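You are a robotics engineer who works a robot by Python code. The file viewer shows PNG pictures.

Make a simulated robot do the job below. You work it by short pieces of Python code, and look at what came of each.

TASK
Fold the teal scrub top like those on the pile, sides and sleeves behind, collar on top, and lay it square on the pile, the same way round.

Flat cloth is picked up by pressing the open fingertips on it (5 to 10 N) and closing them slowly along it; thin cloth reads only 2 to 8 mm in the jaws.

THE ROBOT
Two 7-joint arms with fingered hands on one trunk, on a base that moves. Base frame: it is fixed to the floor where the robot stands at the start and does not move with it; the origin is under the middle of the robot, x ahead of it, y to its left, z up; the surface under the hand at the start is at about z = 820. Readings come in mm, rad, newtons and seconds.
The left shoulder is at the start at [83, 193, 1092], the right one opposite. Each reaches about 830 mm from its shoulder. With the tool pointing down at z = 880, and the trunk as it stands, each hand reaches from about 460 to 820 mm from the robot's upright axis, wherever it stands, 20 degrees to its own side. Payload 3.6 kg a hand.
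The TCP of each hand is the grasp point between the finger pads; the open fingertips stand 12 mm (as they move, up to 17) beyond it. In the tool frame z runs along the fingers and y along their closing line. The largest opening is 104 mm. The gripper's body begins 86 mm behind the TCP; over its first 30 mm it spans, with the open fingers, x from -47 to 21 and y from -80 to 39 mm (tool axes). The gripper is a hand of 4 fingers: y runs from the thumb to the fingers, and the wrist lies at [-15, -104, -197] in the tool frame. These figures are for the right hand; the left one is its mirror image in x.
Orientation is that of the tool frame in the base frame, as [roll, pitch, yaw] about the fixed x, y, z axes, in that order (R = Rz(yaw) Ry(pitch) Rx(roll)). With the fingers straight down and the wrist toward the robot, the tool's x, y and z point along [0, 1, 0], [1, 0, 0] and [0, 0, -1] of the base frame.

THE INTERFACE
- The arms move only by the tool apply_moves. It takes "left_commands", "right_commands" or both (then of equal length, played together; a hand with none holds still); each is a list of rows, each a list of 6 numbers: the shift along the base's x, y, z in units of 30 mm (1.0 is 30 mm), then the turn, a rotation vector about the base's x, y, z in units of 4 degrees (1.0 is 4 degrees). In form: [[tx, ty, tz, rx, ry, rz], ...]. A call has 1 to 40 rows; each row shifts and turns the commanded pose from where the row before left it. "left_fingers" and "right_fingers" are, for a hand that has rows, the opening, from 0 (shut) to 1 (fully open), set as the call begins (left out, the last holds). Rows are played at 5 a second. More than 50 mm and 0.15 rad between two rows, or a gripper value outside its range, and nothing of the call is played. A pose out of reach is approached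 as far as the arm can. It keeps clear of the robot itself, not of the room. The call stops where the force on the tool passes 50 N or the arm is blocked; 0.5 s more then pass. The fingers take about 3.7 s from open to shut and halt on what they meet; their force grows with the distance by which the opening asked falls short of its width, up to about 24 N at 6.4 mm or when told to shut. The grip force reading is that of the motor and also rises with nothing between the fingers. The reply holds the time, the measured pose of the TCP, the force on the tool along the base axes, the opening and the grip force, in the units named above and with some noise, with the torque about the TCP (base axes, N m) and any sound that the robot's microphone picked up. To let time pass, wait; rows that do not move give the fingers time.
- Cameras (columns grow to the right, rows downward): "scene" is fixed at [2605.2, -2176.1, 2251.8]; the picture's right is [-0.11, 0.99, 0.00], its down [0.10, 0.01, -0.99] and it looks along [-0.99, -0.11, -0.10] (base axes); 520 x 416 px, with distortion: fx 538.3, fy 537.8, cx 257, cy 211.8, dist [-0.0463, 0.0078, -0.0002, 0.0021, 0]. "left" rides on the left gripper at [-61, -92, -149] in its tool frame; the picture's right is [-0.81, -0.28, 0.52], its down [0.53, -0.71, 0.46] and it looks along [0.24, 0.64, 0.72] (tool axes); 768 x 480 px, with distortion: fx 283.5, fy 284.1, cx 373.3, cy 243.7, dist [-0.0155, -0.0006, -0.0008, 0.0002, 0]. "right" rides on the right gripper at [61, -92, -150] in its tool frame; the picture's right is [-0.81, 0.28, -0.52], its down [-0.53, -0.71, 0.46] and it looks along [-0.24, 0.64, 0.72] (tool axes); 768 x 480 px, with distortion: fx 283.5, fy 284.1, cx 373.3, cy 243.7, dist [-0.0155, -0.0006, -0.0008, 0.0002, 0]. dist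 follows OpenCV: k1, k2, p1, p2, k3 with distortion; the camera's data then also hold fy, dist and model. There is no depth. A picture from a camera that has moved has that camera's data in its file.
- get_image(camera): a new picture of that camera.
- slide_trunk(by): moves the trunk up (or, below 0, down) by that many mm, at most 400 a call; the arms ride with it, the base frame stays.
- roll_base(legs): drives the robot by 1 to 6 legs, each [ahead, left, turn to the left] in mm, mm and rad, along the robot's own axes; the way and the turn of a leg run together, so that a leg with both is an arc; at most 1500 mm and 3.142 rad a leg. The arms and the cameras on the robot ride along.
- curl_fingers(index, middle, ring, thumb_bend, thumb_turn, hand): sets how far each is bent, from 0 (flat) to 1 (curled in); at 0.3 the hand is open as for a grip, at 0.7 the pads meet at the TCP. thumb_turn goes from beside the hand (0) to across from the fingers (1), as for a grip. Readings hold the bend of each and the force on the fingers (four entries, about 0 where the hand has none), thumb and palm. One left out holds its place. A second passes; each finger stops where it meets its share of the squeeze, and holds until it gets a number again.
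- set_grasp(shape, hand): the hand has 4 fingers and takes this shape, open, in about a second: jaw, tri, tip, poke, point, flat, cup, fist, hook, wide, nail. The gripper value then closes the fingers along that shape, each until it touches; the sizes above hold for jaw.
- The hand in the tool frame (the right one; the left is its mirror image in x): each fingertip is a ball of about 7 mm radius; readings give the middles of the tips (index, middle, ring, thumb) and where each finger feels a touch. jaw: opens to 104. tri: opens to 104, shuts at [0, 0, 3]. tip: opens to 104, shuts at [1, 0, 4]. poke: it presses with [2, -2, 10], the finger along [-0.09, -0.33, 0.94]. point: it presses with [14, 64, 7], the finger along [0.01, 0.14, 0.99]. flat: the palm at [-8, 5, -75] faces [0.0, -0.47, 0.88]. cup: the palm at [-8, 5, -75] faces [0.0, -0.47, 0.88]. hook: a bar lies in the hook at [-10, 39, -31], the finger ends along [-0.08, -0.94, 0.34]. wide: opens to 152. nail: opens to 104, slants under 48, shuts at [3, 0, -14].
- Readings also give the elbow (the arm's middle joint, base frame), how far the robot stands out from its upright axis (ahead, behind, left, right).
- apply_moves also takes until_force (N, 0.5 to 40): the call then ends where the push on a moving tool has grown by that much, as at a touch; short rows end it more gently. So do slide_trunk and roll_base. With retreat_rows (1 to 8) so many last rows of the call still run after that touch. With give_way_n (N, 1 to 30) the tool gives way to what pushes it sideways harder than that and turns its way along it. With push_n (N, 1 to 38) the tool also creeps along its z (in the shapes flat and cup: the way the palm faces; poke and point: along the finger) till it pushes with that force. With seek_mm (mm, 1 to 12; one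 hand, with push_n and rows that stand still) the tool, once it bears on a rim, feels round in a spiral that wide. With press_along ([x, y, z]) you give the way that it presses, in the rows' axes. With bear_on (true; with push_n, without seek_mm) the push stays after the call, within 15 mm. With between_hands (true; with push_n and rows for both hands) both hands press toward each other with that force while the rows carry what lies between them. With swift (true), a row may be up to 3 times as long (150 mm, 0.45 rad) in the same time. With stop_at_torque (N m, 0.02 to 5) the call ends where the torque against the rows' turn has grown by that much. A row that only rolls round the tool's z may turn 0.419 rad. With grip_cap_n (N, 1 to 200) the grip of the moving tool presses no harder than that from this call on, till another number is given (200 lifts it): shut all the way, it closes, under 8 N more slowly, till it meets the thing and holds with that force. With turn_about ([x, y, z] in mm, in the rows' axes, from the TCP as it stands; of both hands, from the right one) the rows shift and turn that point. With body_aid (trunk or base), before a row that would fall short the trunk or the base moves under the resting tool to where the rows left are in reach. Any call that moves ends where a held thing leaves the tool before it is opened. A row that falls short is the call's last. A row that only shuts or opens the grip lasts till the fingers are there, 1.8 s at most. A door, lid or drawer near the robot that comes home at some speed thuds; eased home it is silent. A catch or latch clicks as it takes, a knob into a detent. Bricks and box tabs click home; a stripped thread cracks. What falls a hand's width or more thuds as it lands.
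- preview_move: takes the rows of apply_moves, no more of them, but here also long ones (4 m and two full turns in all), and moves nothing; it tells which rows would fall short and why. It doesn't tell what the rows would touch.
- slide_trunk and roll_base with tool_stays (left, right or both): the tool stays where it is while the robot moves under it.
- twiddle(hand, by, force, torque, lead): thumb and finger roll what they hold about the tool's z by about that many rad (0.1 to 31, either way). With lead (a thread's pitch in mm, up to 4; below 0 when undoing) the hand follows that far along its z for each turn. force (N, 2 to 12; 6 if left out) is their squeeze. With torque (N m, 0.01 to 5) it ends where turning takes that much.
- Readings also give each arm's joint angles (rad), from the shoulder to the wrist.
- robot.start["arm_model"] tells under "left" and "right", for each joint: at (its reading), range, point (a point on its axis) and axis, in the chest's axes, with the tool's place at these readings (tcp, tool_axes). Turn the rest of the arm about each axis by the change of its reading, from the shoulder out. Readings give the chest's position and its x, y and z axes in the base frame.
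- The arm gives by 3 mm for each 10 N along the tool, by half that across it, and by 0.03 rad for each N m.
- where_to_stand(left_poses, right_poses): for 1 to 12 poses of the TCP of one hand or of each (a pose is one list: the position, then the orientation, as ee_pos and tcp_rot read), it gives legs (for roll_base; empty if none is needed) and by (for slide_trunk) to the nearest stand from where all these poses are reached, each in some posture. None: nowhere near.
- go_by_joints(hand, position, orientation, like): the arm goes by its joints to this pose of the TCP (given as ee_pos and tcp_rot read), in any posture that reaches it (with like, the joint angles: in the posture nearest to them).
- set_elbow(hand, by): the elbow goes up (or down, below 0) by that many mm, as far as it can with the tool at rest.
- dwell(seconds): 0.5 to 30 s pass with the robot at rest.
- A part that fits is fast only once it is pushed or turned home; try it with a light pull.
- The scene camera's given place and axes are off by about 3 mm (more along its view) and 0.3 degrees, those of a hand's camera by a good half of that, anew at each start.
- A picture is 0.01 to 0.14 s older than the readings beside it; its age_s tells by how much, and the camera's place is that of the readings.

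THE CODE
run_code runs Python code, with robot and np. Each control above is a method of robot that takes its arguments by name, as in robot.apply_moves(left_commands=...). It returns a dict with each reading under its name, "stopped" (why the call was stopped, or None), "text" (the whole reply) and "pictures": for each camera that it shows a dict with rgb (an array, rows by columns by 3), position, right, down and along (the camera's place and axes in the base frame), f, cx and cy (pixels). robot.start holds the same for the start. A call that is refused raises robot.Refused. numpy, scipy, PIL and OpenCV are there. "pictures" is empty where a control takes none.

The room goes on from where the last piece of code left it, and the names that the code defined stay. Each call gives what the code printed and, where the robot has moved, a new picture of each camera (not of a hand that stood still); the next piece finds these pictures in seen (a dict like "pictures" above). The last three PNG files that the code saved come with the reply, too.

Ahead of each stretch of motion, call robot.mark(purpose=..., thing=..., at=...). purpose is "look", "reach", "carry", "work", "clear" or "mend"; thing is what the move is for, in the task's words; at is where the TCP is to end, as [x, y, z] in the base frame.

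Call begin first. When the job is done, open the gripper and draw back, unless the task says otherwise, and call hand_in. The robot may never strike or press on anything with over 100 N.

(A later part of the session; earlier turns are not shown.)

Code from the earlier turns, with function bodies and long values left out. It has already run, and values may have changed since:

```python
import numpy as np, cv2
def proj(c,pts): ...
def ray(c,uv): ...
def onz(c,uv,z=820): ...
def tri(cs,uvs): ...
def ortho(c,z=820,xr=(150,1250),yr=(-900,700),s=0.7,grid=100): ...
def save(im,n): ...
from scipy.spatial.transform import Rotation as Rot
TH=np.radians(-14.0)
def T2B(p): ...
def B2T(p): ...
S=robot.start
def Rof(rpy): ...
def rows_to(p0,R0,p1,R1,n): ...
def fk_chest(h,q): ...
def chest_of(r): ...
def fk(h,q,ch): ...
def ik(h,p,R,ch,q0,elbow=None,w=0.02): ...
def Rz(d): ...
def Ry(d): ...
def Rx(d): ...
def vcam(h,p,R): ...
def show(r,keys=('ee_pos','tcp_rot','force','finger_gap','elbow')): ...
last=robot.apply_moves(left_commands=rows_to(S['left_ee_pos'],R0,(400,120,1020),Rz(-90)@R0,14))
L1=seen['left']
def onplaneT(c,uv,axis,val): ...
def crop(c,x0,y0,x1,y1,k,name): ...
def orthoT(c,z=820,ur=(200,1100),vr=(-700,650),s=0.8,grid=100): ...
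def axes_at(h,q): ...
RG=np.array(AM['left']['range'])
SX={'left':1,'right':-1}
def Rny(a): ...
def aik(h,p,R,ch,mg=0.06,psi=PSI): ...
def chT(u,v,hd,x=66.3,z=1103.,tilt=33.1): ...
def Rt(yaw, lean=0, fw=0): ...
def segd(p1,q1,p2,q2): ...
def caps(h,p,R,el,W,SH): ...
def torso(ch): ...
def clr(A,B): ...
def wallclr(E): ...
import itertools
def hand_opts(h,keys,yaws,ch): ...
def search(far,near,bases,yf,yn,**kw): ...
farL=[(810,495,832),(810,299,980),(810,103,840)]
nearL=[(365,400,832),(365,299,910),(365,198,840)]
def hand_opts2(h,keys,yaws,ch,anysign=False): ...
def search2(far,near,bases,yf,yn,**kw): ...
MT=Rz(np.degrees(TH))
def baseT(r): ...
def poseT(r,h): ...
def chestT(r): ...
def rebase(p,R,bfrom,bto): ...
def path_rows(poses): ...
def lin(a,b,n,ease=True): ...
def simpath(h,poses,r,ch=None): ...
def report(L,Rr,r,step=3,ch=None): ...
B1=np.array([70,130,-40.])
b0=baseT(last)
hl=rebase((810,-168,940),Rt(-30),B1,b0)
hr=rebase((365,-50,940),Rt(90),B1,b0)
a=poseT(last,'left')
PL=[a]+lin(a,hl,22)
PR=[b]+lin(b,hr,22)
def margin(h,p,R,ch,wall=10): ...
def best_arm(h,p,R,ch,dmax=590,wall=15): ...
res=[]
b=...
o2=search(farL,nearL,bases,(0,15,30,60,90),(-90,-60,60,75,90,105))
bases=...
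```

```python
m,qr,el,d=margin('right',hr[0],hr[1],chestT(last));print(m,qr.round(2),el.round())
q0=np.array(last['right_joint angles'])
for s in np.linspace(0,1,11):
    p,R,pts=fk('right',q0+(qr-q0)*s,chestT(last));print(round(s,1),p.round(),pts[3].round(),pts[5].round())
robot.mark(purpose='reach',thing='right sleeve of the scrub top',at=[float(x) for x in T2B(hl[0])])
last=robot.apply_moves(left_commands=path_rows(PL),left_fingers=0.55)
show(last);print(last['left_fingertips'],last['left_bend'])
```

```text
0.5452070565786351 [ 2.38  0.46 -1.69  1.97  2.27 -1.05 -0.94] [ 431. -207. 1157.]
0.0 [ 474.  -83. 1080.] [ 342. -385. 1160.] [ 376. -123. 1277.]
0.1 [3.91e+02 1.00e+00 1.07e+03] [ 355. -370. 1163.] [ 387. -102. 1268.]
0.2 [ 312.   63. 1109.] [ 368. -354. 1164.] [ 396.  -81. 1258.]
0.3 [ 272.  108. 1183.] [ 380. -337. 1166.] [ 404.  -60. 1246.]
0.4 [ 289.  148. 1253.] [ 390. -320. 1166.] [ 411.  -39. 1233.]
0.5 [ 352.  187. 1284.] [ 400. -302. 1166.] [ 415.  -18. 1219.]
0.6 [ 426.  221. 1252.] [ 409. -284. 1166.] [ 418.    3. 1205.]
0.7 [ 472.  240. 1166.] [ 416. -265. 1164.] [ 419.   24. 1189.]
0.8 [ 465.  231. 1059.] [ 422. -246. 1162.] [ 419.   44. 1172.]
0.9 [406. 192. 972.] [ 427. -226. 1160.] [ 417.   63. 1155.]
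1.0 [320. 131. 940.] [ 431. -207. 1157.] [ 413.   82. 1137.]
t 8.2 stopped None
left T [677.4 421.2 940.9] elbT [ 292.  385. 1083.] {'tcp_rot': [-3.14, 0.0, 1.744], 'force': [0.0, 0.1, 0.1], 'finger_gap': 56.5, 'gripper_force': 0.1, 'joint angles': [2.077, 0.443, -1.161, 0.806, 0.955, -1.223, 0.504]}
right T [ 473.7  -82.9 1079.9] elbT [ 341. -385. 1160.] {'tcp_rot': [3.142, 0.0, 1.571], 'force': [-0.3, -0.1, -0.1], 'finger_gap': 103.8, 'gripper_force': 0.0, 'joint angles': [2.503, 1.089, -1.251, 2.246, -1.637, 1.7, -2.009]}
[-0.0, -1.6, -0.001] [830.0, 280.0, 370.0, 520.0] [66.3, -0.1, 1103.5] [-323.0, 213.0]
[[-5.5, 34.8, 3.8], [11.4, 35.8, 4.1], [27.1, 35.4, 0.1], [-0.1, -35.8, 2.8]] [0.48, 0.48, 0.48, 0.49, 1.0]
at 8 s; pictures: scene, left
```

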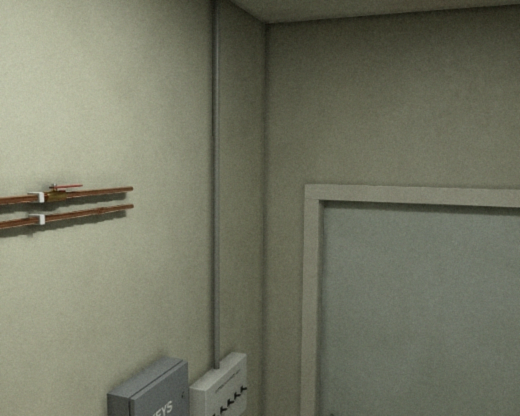

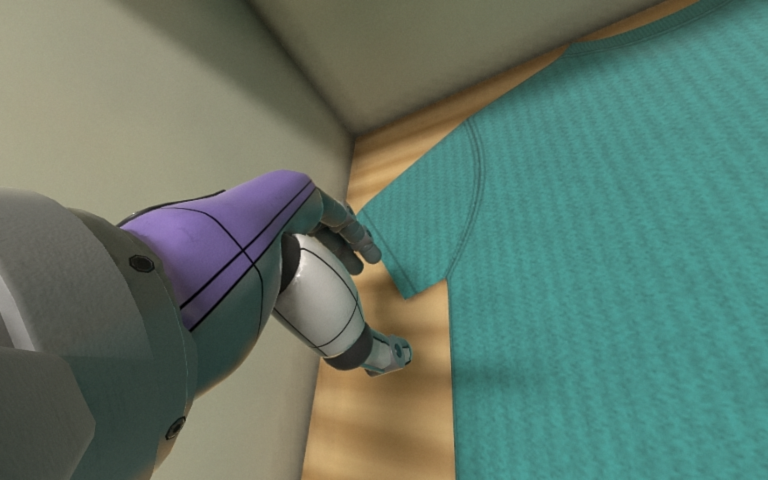

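```python
L2=seen['left']
def rpyB(R): return [float(x) for x in Rot.from_matrix(MT@R).as_euler('xyz')]
def fl(p): return [float(round(x,1)) for x in p]
robot.mark(purpose='reach',thing='right hem corner of the scrub top',at=fl(T2B(hr[0])))
try:
    last=robot.go_by_joints(hand='right',position=fl(T2B(hr[0])),orientation=rpyB(hr[1]),like=[float(x) for x in qr])
    show(last)
except robot.Refused as e: print('refused',e)
```

```text
t 13.3 stopped None
left T [677.2 421.1 940. ] elbT [ 291.  386. 1087.] {'tcp_rot': [3.142, 0.0, 1.742], 'force': [0.0, -0.2, -0.2], 'finger_gap': 56.5, 'gripper_force': 0.2, 'joint angles': [2.091, 0.452, -1.21, 0.81, 0.988, -1.206, 0.517]}
right T [319.8 131.  940.3] elbT [ 434. -208. 1139.] {'tcp_rot': [3.14, 0.002, -2.447], 'force': [-0.2, 0.0, 0.2], 'finger_gap': 103.8, 'gripper_force': 0.1, 'joint angles': [2.309, 0.466, -1.606, 1.97, 2.204, -1.101, -0.888]}
[-0.0, -1.6, -0.001] [830.0, 280.0, 370.0, 360.0] [66.2, -0.0, 1103.8] [-323.0, 213.0]
at 13 s; pictures: scene, right
```

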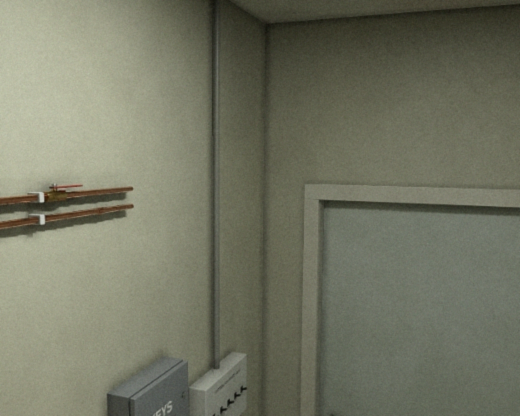

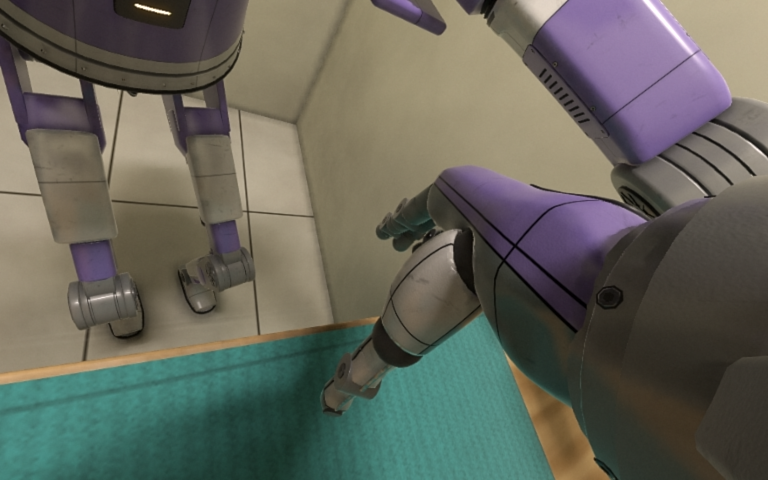

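```python
R2=seen['right']
print('floor',onplaneT(R2,[(297,124),(332,320),(228,108)],2,0).round())
for nm,a,b in [('Rknee',(103,302),(572,240)),('Lknee',(226,268),(638,312)),('belly led',(152,9),(718,38))]:
    p,e=tri([R2,L1],[a,b]);print(nm,p.round(),e)
def leg_to(b0,b1):
    th=np.radians(b1[2]-b0[2]);d=(Rz(-b0[2])@np.array([b1[0]-b0[0],b1[1]-b0[1],0]))[:2]
    if abs(th)<1e-4: return [float(d[0]),float(d[1]),0.]
    V=np.array([[np.sin(th),-(1-np.cos(th))],[1-np.cos(th),np.sin(th)]])/th
    w=np.linalg.solve(V,d);return [float(w[0]),float(w[1]),float(th)]
lg=leg_to(baseT(last),B1);print(lg)
robot.mark(purpose='reach',thing='right sleeve and hem corner of the scrub top',at=fl(T2B([810,-168,940])))
last=robot.roll_base(legs=[lg]);show(last);print(baseT(last));print(last['text'][:300])
```

```text
floor [[-978.  604.    0.]
 [ 151.  575.    0.]
 [-964.  244.    0.]]
Rknee [ 105. -110.  405.] [1.4, 1.4]
Lknee [121.  99. 449.] [4.8, 4.8]
belly led [ 38.  -1. 906.] [1.8, 1.8]
[39.610759244778755, 149.31312428419747, -0.9414777960769379]
t 16.2 stopped None
left T [ 810.7 -161.4  940.4] elbT [ 553.  127. 1087.] {'tcp_rot': [3.142, 0.0, 0.808], 'force': [-0.1, -0.2, -0.2], 'finger_gap': 56.5, 'gripper_force': 0.1, 'joint angles': [2.091, 0.452, -1.21, 0.81, 0.988, -1.206, 0.517]}
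right T [364.6 -47.  939.8] elbT [ 160. -341. 1139.] {'tcp_rot': [3.14, 0.004, 2.902], 'force': [-0.3, 0.1, 0.4], 'finger_gap': 103.8, 'gripper_force': 0.0, 'joint angles': [2.309, 0.468, -1.606, 1.972, 2.203, -1.1, -0.888]}
[93.4, 112.7, -0.932] [820.0, 280.0, 370.0, 360.0] [138.4, 58.2, 1103.8] [-324.0, 212.0]
[ 63.3610232  131.9478334  -39.39966651]
time_s: 16.2
left_ee_pos: [747.6, -352.7, 940.4]
left_tcp_rot: [3.142, 0.0, 0.808]
left_force: [-0.1, -0.2, -0.2]
left_wrist_torque: [0.01, -0.02, 0.01]
left_finger_gap: 56.5
left_gripper_force: 0.1
left_shape: jaw
left_bend: [0.48, 0.48, 0.48, 0.49, 1.0]
left_finger forces: [0.0, 0.0, 0.1, 0.0, 0.0
at 16 s; pictures: scene, right, left
```

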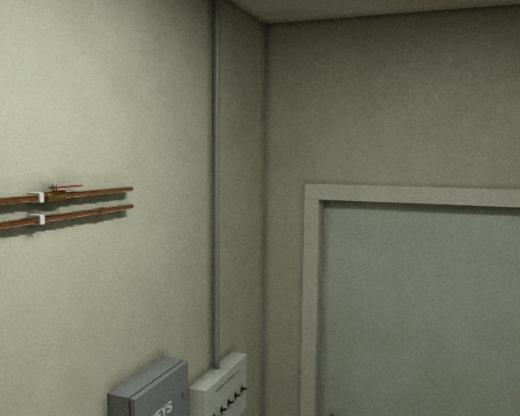

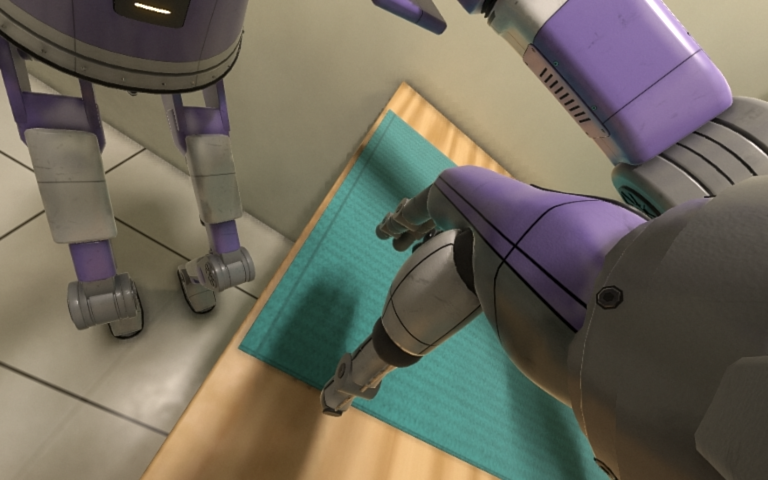

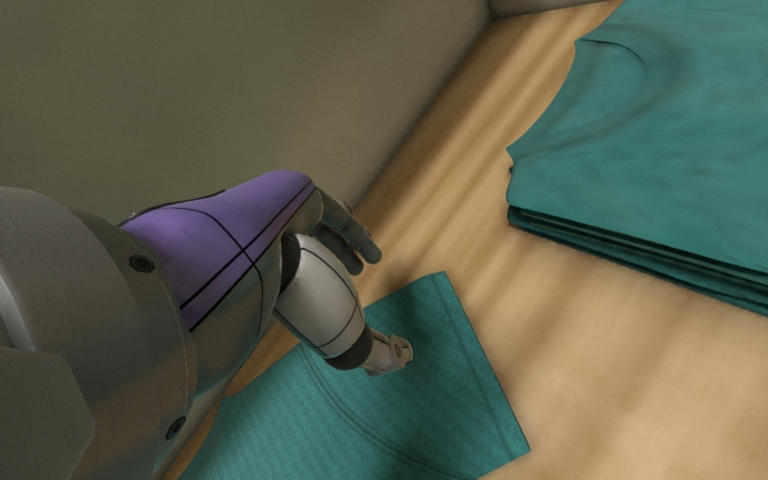

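```python
L3=seen['left'];R3=seen['right']
for z in (820,823):
    print(z,'sleeve',onplaneT(L3,[(444,271),(530,450)],2,z).round(1).tolist(),'hem',onplaneT(R3,[(239,348),(390,111),(497,478)],2,z).round(1).tolist(),'edge',onplaneT(R3,[(403,82),(141,478)],2,z).round(1).tolist())
p,e=tri([R3,L1],[(239,348),(444,165)]);print(B2T(p),e)
p,e=tri([L3,L1],[(576,41),(254,143)]);print('neck pt pile',B2T(p),e)
save(orthoT(L3,822,ur=(550,1100),vr=(-650,150),s=1.2),'ol.png');save(orthoT(R3,822,ur=(250,800),vr=(-250,600),s=1.2),'or.png')
save(orthoT(L3,873,ur=(550,1100),vr=(-650,150),s=1.2),'z.png')
```

```text
820 sleeve [[847.3, -219.9, 820.0], [713.0, -133.6, 820.0]] hem [[315.9, -79.7, 820.0], [324.3, 420.1, 820.0], [625.9, -85.3, 820.0]] edge [[316.1, 574.4, 820.0], [305.9, -171.8, 820.0]]
823 sleeve [[845.7, -219.3, 823.0], [712.8, -134.0, 823.0]] hem [[315.7, -80.4, 823.0], [324.1, 413.9, 823.0], [622.3, -85.9, 823.0]] edge [[315.9, 566.5, 823.0], [305.9, -171.5, 823.0]]
[316.69072708 -80.41861956 823.32330639] [1.0, 1.0]
neck pt pile [ 841.3441148  -501.22469545  860.43525927] [2.2, 2.2]
at 16 s; pictures: ol.png, or.png, z.png
```

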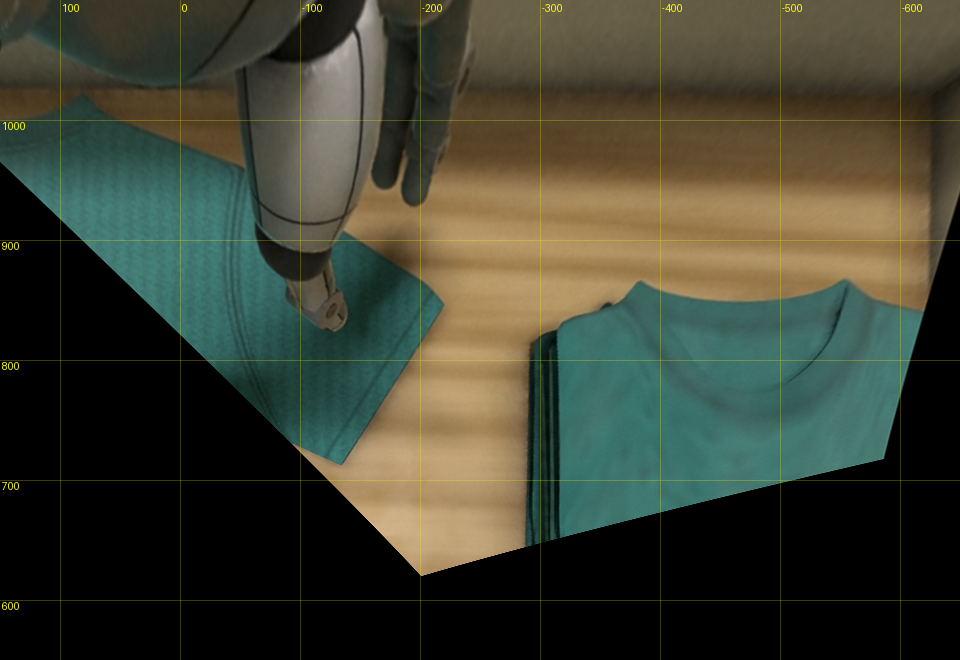

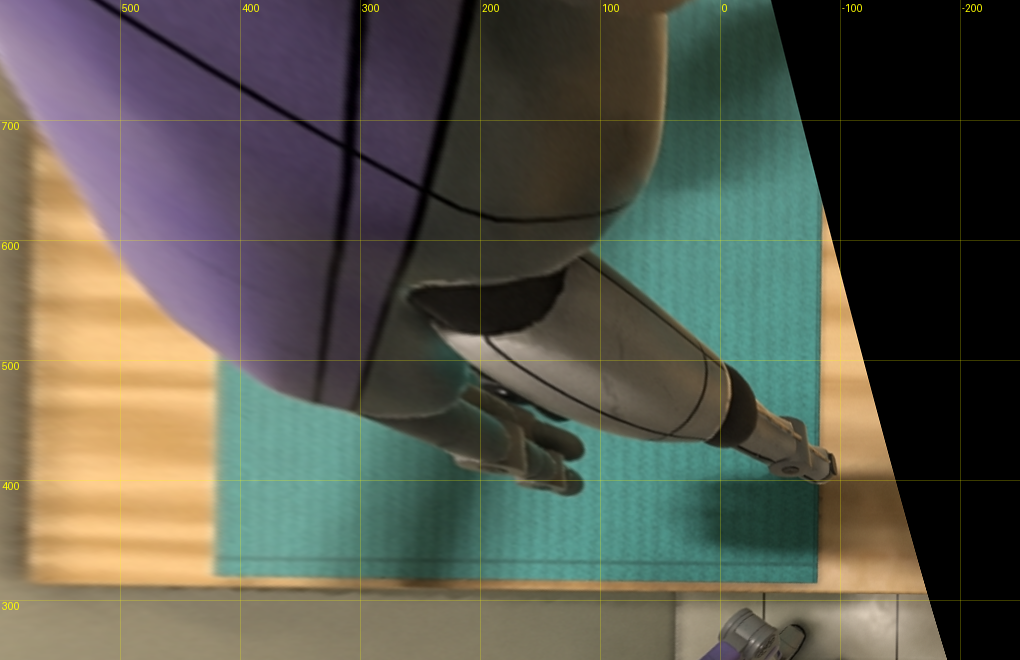

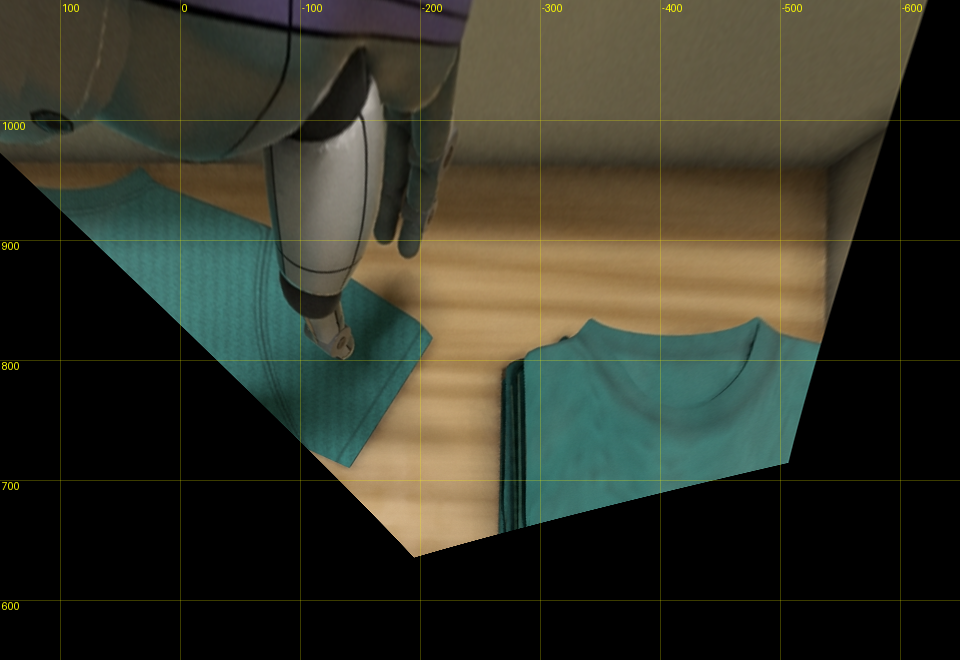

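```python
def mv(L=None,Rr=None,**kw):
    global last
    a={}
    if L is not None: a['left_commands']=path_rows(L)
    if Rr is not None: a['right_commands']=path_rows(Rr)
    last=robot.apply_moves(**a,**kw);return last
def fing(r):
    for h in('left','right'): print(h,'ff',r[h+'_finger forces'],'tips',r[h+'_fingertips'],'bend',r[h+'_bend'])
def extra(r):
    std=set(S.keys())
    print({k:v for k,v in r.items() if k not in std})
gl=(np.array([801,-166,838.]),Rt(-32));gr=(np.array([358,-65.5,838.]),Rt(90,3))
a=poseT(last,'left');b=poseT(last,'right')
PL=[a]+lin(a,gl,10);PR=[b]+lin(b,gr,10)
report(PL,PR,last,5)
robot.mark(purpose='reach',thing='right sleeve and hem corner of the scrub top',at=fl(T2B(gl[0])))
mv(PL,PR,right_fingers=0.43);show(last);fing(last)
Z=[[0.]*6]
last=robot.apply_moves(left_commands=Z*5,right_commands=Z*5,push_n=7);show(last);fing(last);extra(last)
```

```text
0 L el [ 553.  129. 1087.] [ 2.1  0.5 -1.2  0.8  1.  -1.2  0.5] R el [ 160. -341. 1137.] [ 2.3  0.5 -1.6  2.   2.2 -1.1 -0.9] clr 137
5 L el [ 553.  134. 1058.] [ 2.   0.5 -1.2  0.9  0.9 -1.1  0.5] R el [ 153. -348. 1108.] [ 2.2  0.5 -1.7  2.   2.1 -1.  -1. ] clr 162
10 L el [ 548.  135. 1031.] [ 1.9  0.5 -1.2  0.9  0.9 -1.   0.6] R el [ 145. -352. 1078.] [ 2.1  0.5 -1.7  2.   2.1 -1.  -1.1] clr 184
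t 18.6 stopped None
left T [ 801.5 -166.5  837.3] elbT [ 549.  134. 1033.] {'tcp_rot': [-3.14, -0.002, 0.773], 'force': [-0.2, -0.1, 0.1], 'finger_gap': 56.5, 'gripper_force': 0.1, 'joint angles': [1.911, 0.459, -1.216, 0.848, 0.922, -1.047, 0.56]}
right T [358.7 -65.6 838.2] elbT [ 146. -352. 1075.] {'tcp_rot': [3.091, 0.002, 2.901], 'force': [-0.3, 0.3, -0.1], 'finger_gap': 44.5, 'gripper_force': 0.0, 'joint angles': [2.103, 0.529, -1.723, 1.957, 2.063, -0.998, -1.045]}
[93.6, 112.7, -0.932] [820.0, 280.0, 380.0, 390.0] [138.9, 57.9, 1102.8] [-324.0, 212.0]
left ff [0.0, 0.1, 0.1, 0.1, 0.0, 0.0] tips [[-5.5, 34.8, 3.8], [11.4, 35.8, 4.1], [27.1, 35.4, 0.1], [-0.1, -35.8, 2.8]] bend [0.48, 0.48, 0.48, 0.49, 1.0]
right ff [0.0, 0.1, 0.0, 0.1, 0.0, 0.0] tips [[5.2, 29.2, 4.4], [-10.8, 27.8, 3.7], [-26.9, 29.7, -0.1], [0.6, -29.6, 3.4]] bend [0.53, 0.53, 0.53, 0.52, 1.0]
t 20.1 stopped None
left T [ 801.5 -166.9  833. ] elbT [ 548.  134. 1030.] {'tcp_rot': [3.136, -0.002, 0.773], 'force': [0.0, 1.0, 7.2], 'finger_gap': 56.5, 'gripper_force': 0.0, 'joint angles': [1.901, 0.456, -1.215, 0.841, 0.915, -1.031, 0.564]}
right T [358.3 -64.8 833.5] elbT [ 147. -351. 1073.] {'tcp_rot': [3.1, 0.004, 2.901], 'force': [-0.7, 0.0, 8.5], 'finger_gap': 44.2, 'gripper_force': 0.0, 'joint angles': [2.096, 0.524, -1.728, 1.955, 2.046, -0.993, -1.04]}
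[93.6, 112.7, -0.932] [820.0, 280.0, 380.0, 390.0] [138.0, 58.7, 1102.9] [-324.0, 212.0]
left ff [0.0, 0.0, 0.0, 0.0, 0.0, 0.1] tips [[-5.5, 34.8, 3.8], [12.0, 34.7, 3.8], [27.1, 35.4, 0.1], [-0.1, -35.8, 2.8]] bend [0.48, 0.48, 0.48, 0.48, 1.0]
right ff [0.0, 0.0, 0.0, 0.1, 8.5, 0.0] tips [[5.2, 29.2, 4.4], [-10.8, 27.8, 3.7], [-26.9, 29.7, -0.1], [0.6, -29.6, 3.4]] bend [0.53, 0.53, 0.53, 0.54, 1.0]
{'left_mean force': [-0.02, 0.48, 4.27], 'right_mean force': [-0.46, -0.07, 4.81], 'right_touch': [None, None, None, [4.2, -33.9, 11.9]], "left joints allow a turn about the tool's z of": [0.524, -0.698], "right joints allow a turn about the tool's z of": [3.142, -2.618]}
at 20 s; pictures: scene, right, left
```

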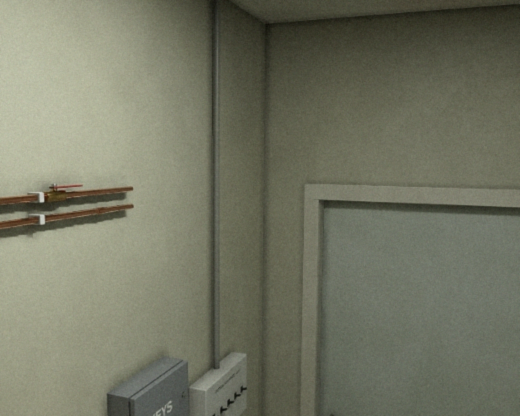

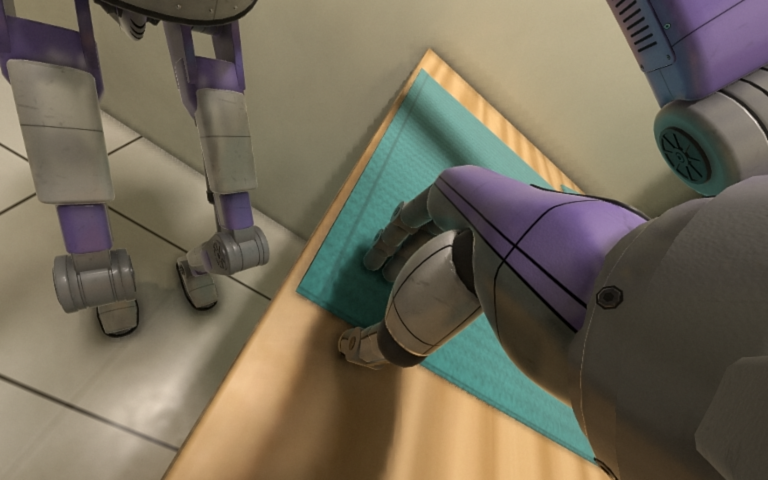

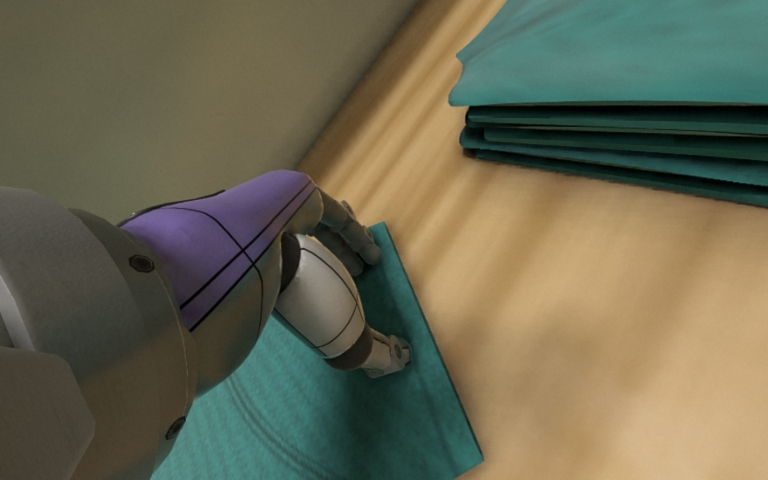

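```python
b=poseT(last,'right');a=poseT(last,'left')
robot.mark(purpose='work',thing='pinch right sleeve and hem corner',at=fl(T2B(a[0])))
PR=[(b[0],Rt(90,3))]+lin((b[0],Rt(90,3)),(b[0]+[0,0,-1.0],Rt(90,0)),2)
last=robot.apply_moves(left_commands=Z*4,right_commands=path_rows(PR)+Z*2,push_n=7);show(last);fing(last)
b=poseT(last,'right')
PR=[b]+lin(b,(b[0]+[0,20,0],b[1]),8,False)
last=robot.apply_moves(left_commands=Z*14,right_commands=path_rows(PR)+Z*6,push_n=7,left_fingers=0,right_fingers=0);show(last);fing(last);extra(last)
```

```text
t 21.3 stopped None
left T [ 801.7 -167.1  833.1] elbT [ 548.  134. 1030.] {'tcp_rot': [3.135, -0.002, 0.773], 'force': [0.0, 1.2, 6.9], 'finger_gap': 57.0, 'gripper_force': 0.0, 'joint angles': [1.901, 0.457, -1.216, 0.843, 0.911, -1.031, 0.565]}
right T [358.2 -64.2 832.8] elbT [ 152. -350. 1078.] {'tcp_rot': [3.136, 0.002, 2.899], 'force': [0.1, -0.5, 6.5], 'finger_gap': 45.5, 'gripper_force': 0.0, 'joint angles': [2.117, 0.508, -1.742, 1.967, 2.014, -0.99, -0.997]}
[93.6, 112.7, -0.932] [820.0, 280.0, 380.0, 380.0] [138.2, 58.6, 1102.8] [-324.0, 212.0]
left ff [0.0, 0.0, 0.0, 0.0, 0.1, 0.0] tips [[-5.8, 35.5, 4.2], [12.0, 34.7, 3.8], [27.1, 35.4, 0.1], [0.1, -36.8, 2.8]] bend [0.47, 0.48, 0.48, 0.48, 1.0]
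right ff [0.0, 0.0, 0.1, 0.1, 0.0, 0.1] tips [[5.2, 29.2, 4.4], [-10.8, 27.8, 3.7], [-26.9, 29.7, -0.1], [0.6, -29.6, 3.4]] bend [0.53, 0.53, 0.53, 0.51, 1.0]
t 24.6 stopped None
left T [ 800.7 -166.7  833.7] elbT [ 548.  134. 1030.] {'tcp_rot': [3.142, 0.0, 0.773], 'force': [-0.9, 1.2, 6.8], 'finger_gap': 0.0, 'gripper_force': 24.1, 'joint angles': [1.902, 0.457, -1.215, 0.843, 0.916, -1.037, 0.562]}
right T [358.8 -44.3 833.7] elbT [ 164. -343. 1079.] {'tcp_rot': [3.14, 0.003, 2.899], 'force': [1.7, -0.1, 7.6], 'finger_gap': 0.0, 'gripper_force': 24.1, 'joint angles': [2.121, 0.463, -1.744, 1.988, 1.981, -0.962, -0.927]}
[93.6, 112.7, -0.932] [800.0, 280.0, 380.0, 370.0] [138.2, 58.6, 1102.8] [-324.0, 212.0]
left ff [0.1, 0.0, 0.0, 0.0, 0.1, 0.0] tips [[-7.3, 2.3, 4.3], [11.6, 1.9, 4.0], [26.7, 0.0, 1.2], [1.6, -12.5, 3.7]] bend [0.7, 0.71, 0.71, 0.69, 1.0]
right ff [0.1, 0.0, 0.0, 0.0, 0.0, 0.0] tips [[5.9, 4.5, 4.5], [-8.6, 3.4, 4.7], [-26.9, -1.0, 1.2], [-0.1, -8.0, 3.7]] bend [0.7, 0.71, 0.72, 0.7, 1.0]
{'left_mean force': [-0.62, 0.95, 7.15], 'right_mean force': [0.38, 1.31, 7.36], "left joints allow a turn about the tool's z of": [0.524, -0.698], "right joints allow a turn about the tool's z of": [2.967, -2.793]}
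at 25 s; pictures: scene, right, left
```

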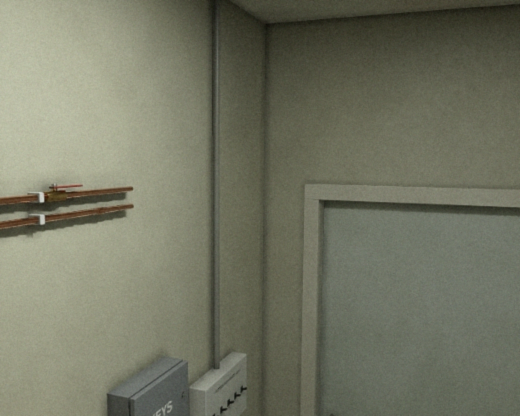

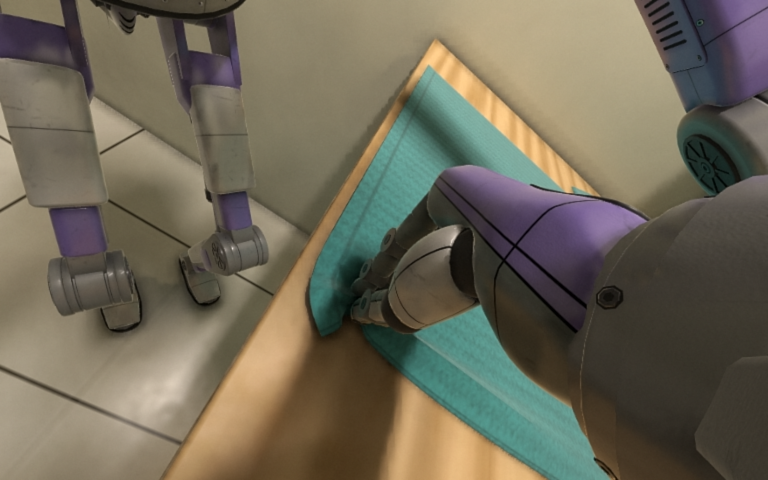

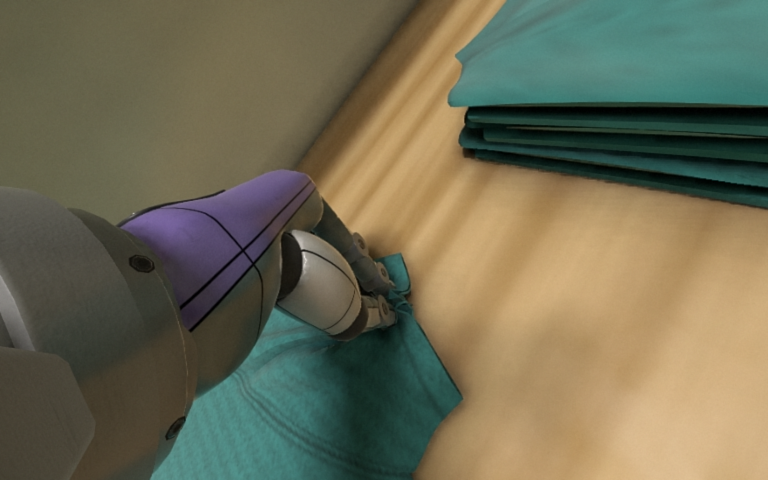

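```python
crop(seen['left'],280,210,500,430,4,'z.png');crop(seen['right'],270,200,490,420,4,'z2.png')
save(orthoT(seen['right'],822,ur=(250,800),vr=(-250,600),s=1.2),'or.png')
```

```text
at 25 s; pictures: z.png, z2.png, or.png
```

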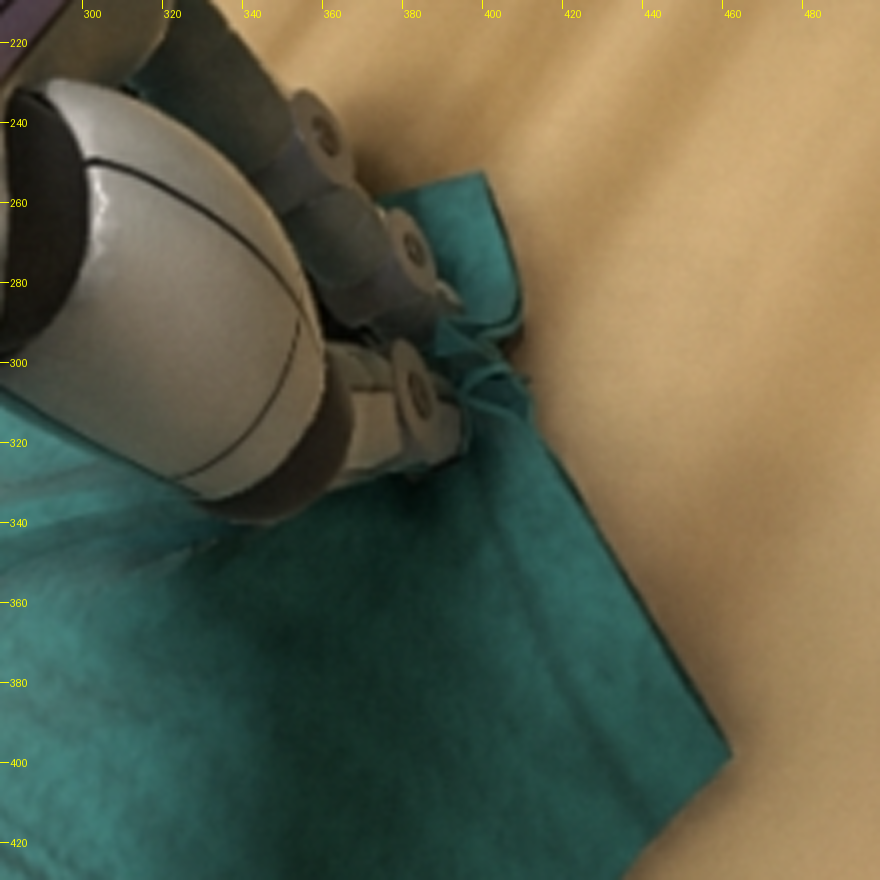

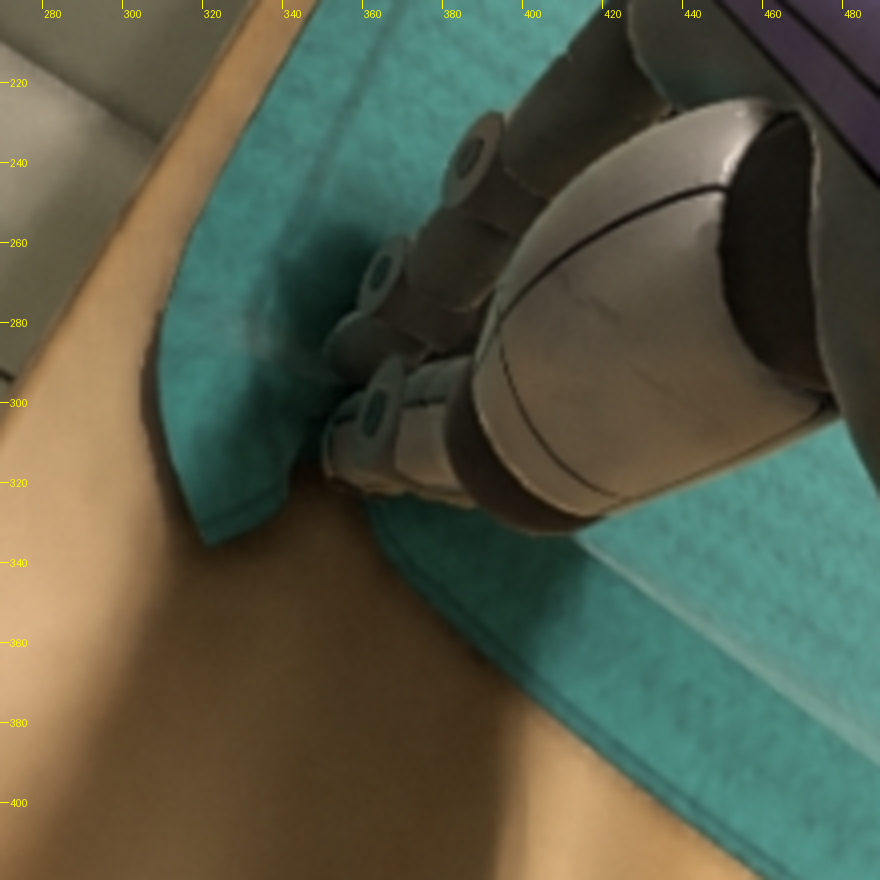

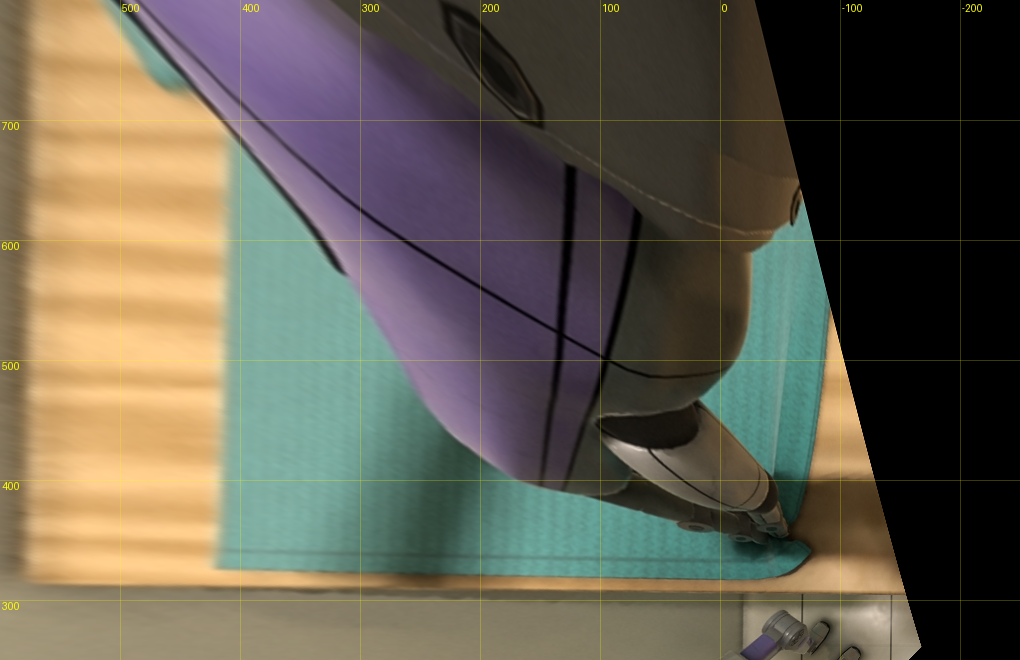

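```python
from scipy.interpolate import PchipInterpolator
def spl(keys,n,Rf=None):
    """keys: rows of (t,u,v,z,yaw,lean[,fw]); gives n+1 poses"""
    K=np.array(keys,float);f=PchipInterpolator(K[:,0],K[:,1:],axis=0)
    return [(x[:3],Rt(*x[3:])) for x in f(np.linspace(K[0,0],K[-1,0],n+1))]
a=poseT(last,'left');b=poseT(last,'right')
KL=[(0,*a[0],-32,0),(0.2,790,-135,870,-32,0),(0.55,780,-62,932,-32,-8),(1,778,25,990,-32,-20),(1.45,780,108,930,-32,-33),(2,783,200,862,-32,-45)]
KR=[(0,*b[0],90,0),(0.2,359,-42,840,90,0),(0.55,359,-30,853,90,-3),(1,359,32,898,90,-15),(1.45,359,90,856,90,-28),(2,359,104,848,90,-35)]
PL=spl(KL,32);PR=spl(KR,32);PL[0]=a;PR[0]=b
report(PL,PR,last,4)
print(robot.preview_move(left_commands=path_rows(PL),right_commands=path_rows(PR))['text'])
```

```text
0 L el [ 548.  134. 1031.] [ 1.9  0.5 -1.2  0.8  0.9 -1.   0.6] R el [ 163. -342. 1078.] [ 2.1  0.5 -1.7  2.   2.  -1.  -0.9] clr 163
4 L el [ 562.  191. 1041.] [ 1.9  0.6 -1.2  1.2  0.9 -1.2  0.6] R el [ 165. -341. 1083.] [ 2.1  0.5 -1.7  2.   2.  -1.  -0.9] clr 194
8 L el [ 563.  266. 1049.] [ 1.9  0.9 -1.1  1.4  1.  -1.2  0.7] R el [ 175. -336. 1090.] [ 2.2  0.4 -1.7  2.   2.  -1.  -0.8] clr 210
12 L el [ 552.  325. 1060.] [ 1.9  1.1 -1.   1.6  1.2 -1.1  0.6] R el [ 202. -315. 1121.] [ 2.3  0.3 -1.7  2.   1.9 -1.  -0.6] clr 184
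16 L el [ 530.  378. 1070.] [ 1.8  1.3 -1.   1.6  1.3 -1.   0.6] R el [ 241. -272. 1154.] [ 2.4  0.1 -1.7  2.   1.9 -1.1 -0.4] clr 136
20 L el [ 496.  428. 1079.] [ 1.6  1.5 -1.   1.7  1.5 -0.7  0.5] R el [ 278. -214. 1167.] [ 2.4 -0.1 -1.7  2.   1.8 -1.1 -0.3] clr 98
24 L el [ 470.  456. 1089.] [ 1.9  1.6 -1.5  1.7  2.  -0.4  0. ] R el [ 298. -168. 1169.] [ 2.4 -0.3 -1.8  1.9  1.8 -1.1 -0.2] clr 68
28 L el [ 457.  468. 1088.] [ 2.   1.6 -1.7  1.6  2.8 -0.4 -0.7] R el [ 304. -144. 1171.] [ 2.4 -0.3 -1.8  1.8  1.8 -1.1 -0.2] clr 52
32 L el [423. 463. 970.] [ 0.2  1.1  0.5  1.4  2.2 -0.7 -0.5] R el [ 308. -132. 1168.] [ 2.4 -0.4 -1.8  1.8  1.8 -1.2 -0.1] clr 45
every row is in reach
left fingertips at the last pose, as now bent (base frame): [[805.0, -2.0, 860.0], [816.0, 6.0, 849.0], [826.0, 17.0, 841.0], [800.0, 10.0, 850.0]]
right fingertips at the last pose, as now bent (base frame): [[367.0, 16.0, 839.0], [380.0, 12.0, 840.0], [399.0, 6.0, 844.0], [371.0, 5.0, 846.0]]
at 25 s; pictures: scene
```

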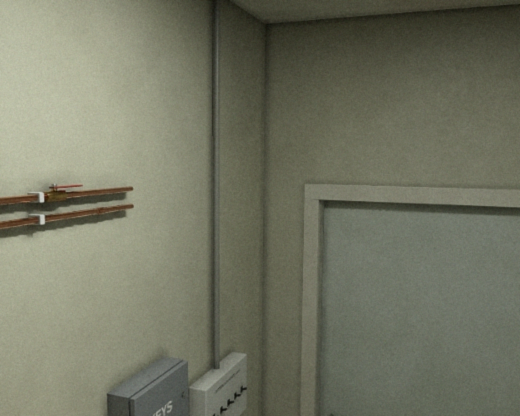

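```python
KL=[(0,*a[0],-32,0),(0.2,790,-135,870,-32,0),(0.55,780,-62,932,-32,-4),(1,778,25,990,-30,-12),(1.45,780,108,930,-26,-20),(2,783,200,856,-22,-26)]
KR=[(0,*b[0],90,0),(0.2,359,-42,840,90,0),(0.55,359,-30,853,90,-3),(1,359,32,898,90,-12),(1.45,359,90,856,90,-22),(2,359,104,846,90,-28)]
PL=spl(KL,32);PR=spl(KR,32);PL[0]=a;PR[0]=b
report(PL,PR,last,4)
robot.mark(purpose='work',thing='fold the right side and sleeve of the scrub top over',at=fl(T2B(PL[-1][0])))
mv(PL[:17],PR[:17]);show(last);extra(last)
```

```text
0 L el [ 548.  134. 1031.] [ 1.9  0.5 -1.2  0.8  0.9 -1.   0.6] R el [ 163. -342. 1078.] [ 2.1  0.5 -1.7  2.   2.  -1.  -0.9] clr 163
4 L el [ 562.  191. 1041.] [ 1.9  0.6 -1.2  1.2  0.9 -1.2  0.6] R el [ 165. -341. 1083.] [ 2.1  0.5 -1.7  2.   2.  -1.  -0.9] clr 194
8 L el [ 565.  255. 1053.] [ 1.9  0.9 -1.1  1.4  1.  -1.2  0.6] R el [ 175. -336. 1090.] [ 2.2  0.4 -1.7  2.   2.  -1.  -0.8] clr 207
12 L el [ 557.  308. 1067.] [ 1.9  1.  -1.1  1.5  1.1 -1.2  0.6] R el [ 200. -317. 1120.] [ 2.3  0.3 -1.7  2.   1.9 -1.  -0.7] clr 183
16 L el [ 541.  356. 1074.] [ 1.9  1.2 -1.   1.6  1.2 -1.2  0.6] R el [ 234. -280. 1153.] [ 2.4  0.2 -1.7  2.   1.9 -1.  -0.5] clr 139
20 L el [ 513.  406. 1076.] [ 1.8  1.4 -1.   1.7  1.3 -1.   0.6] R el [ 270. -232. 1158.] [ 2.4 -0.  -1.7  2.   1.8 -1.  -0.3] clr 109
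24 L el [ 484.  442. 1086.] [ 1.6  1.5 -1.1  1.7  1.4 -0.7  0.6] R el [ 290. -192. 1162.] [ 2.4 -0.2 -1.8  1.9  1.8 -1.  -0.2] clr 86
28 L el [ 465.  461. 1104.] [ 1.3  1.6 -0.9  1.7  1.7 -0.5  0.4] R el [ 298. -171. 1162.] [ 2.4 -0.2 -1.8  1.9  1.8 -1.  -0.2] clr 71
32 L el [ 456.  468. 1111.] [ 1.3  1.7 -1.1  1.6  2.  -0.3  0.1] R el [ 302. -161. 1160.] [ 2.4 -0.3 -1.8  1.9  1.8 -1.1 -0.2] clr 63
t 28.5 stopped None
left T [778.4  25.2 985.6] elbT [ 541.  355. 1072.] {'tcp_rot': [3.039, 0.175, 0.79], 'force': [0.0, 0.0, -0.3], 'finger_gap': 0.0, 'gripper_force': 24.0, 'joint angles': [1.88, 1.185, -0.986, 1.62, 1.218, -1.19, 0.618]}
right T [358.5  30.8 894.3] elbT [ 235. -280. 1157.] {'tcp_rot': [-2.932, -0.003, 2.891], 'force': [0.4, 0.2, -0.3], 'finger_gap': 0.0, 'gripper_force': 24.0, 'joint angles': [2.365, 0.155, -1.703, 2.037, 1.922, -0.993, -0.478]}
[93.6, 112.7, -0.932] [650.0, 280.0, 540.0, 280.0] [138.7, 58.0, 1104.5] [-324.0, 212.0]
{"left joints allow a turn about the tool's z of": [1.571, -2.269], "right joints allow a turn about the tool's z of": [1.571, -1.745]}
at 29 s; pictures: scene, right, left
```

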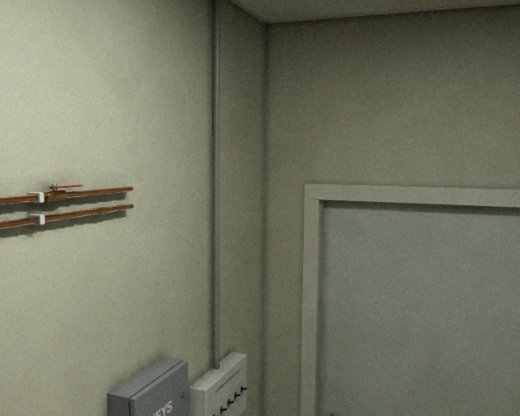

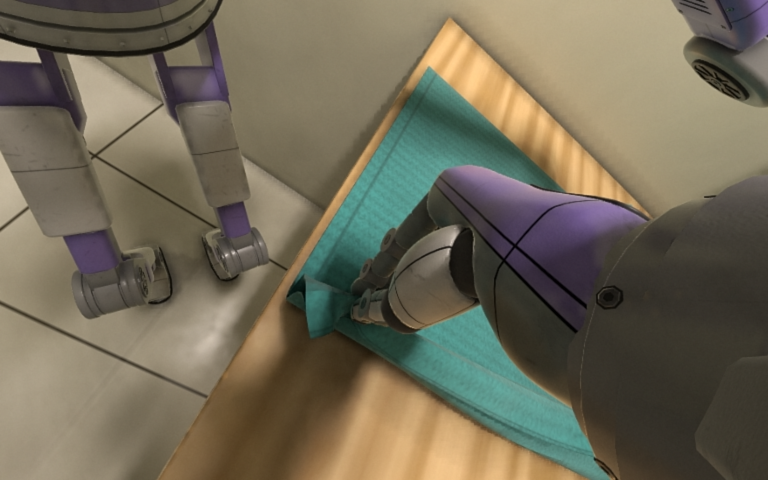

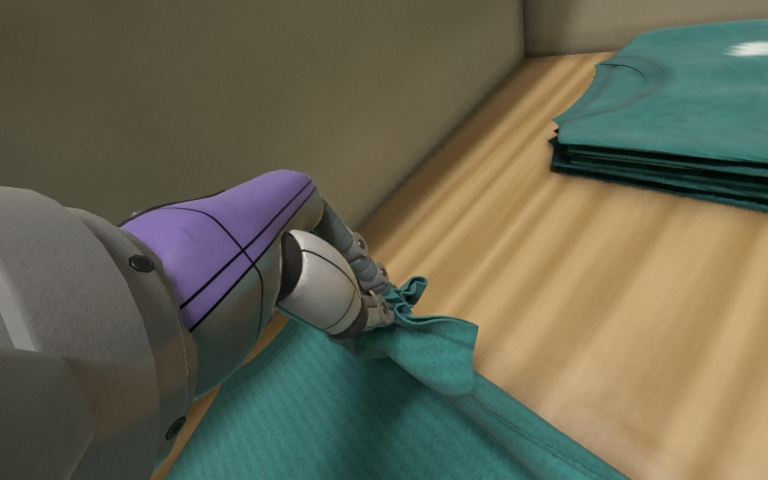

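```python
L4,R4=seen['left'],seen['right']
mv(PL[16:],PR[16:]);show(last);extra(last)
save(orthoT(seen['left'],824,ur=(450,1100),vr=(-350,450),s=1.2),'ol.png');save(orthoT(seen['right'],824,ur=(250,900),vr=(-250,600),s=1.2),'or.png')
```

```text
t 37.0 stopped None
left T [783.6 200.7 851.9] elbT [ 455.  469. 1104.] {'tcp_rot': [2.956, 0.414, 0.899], 'force': [-0.4, -0.5, 0.2], 'finger_gap': 0.0, 'gripper_force': 24.1, 'joint angles': [1.484, 1.681, -1.262, 1.614, 1.998, -0.339, 0.087]}
right T [359.  103.1 843.2] elbT [ 304. -178. 1071.] {'tcp_rot': [-2.655, -0.002, 2.891], 'force': [0.5, 0.6, -0.4], 'finger_gap': 0.0, 'gripper_force': 24.2, 'joint angles': [2.079, -0.241, -1.618, 1.873, 1.522, -1.405, -0.141]}
[93.6, 112.7, -0.932] [540.0, 280.0, 630.0, 260.0] [138.7, 58.1, 1103.8] [-324.0, 212.0]
{"left joints allow a turn about the tool's z of": [0.0, 0.0], "right joints allow a turn about the tool's z of": [0.873, -0.698]}
at 37 s; pictures: scene, right, left, ol.png, or.png
```

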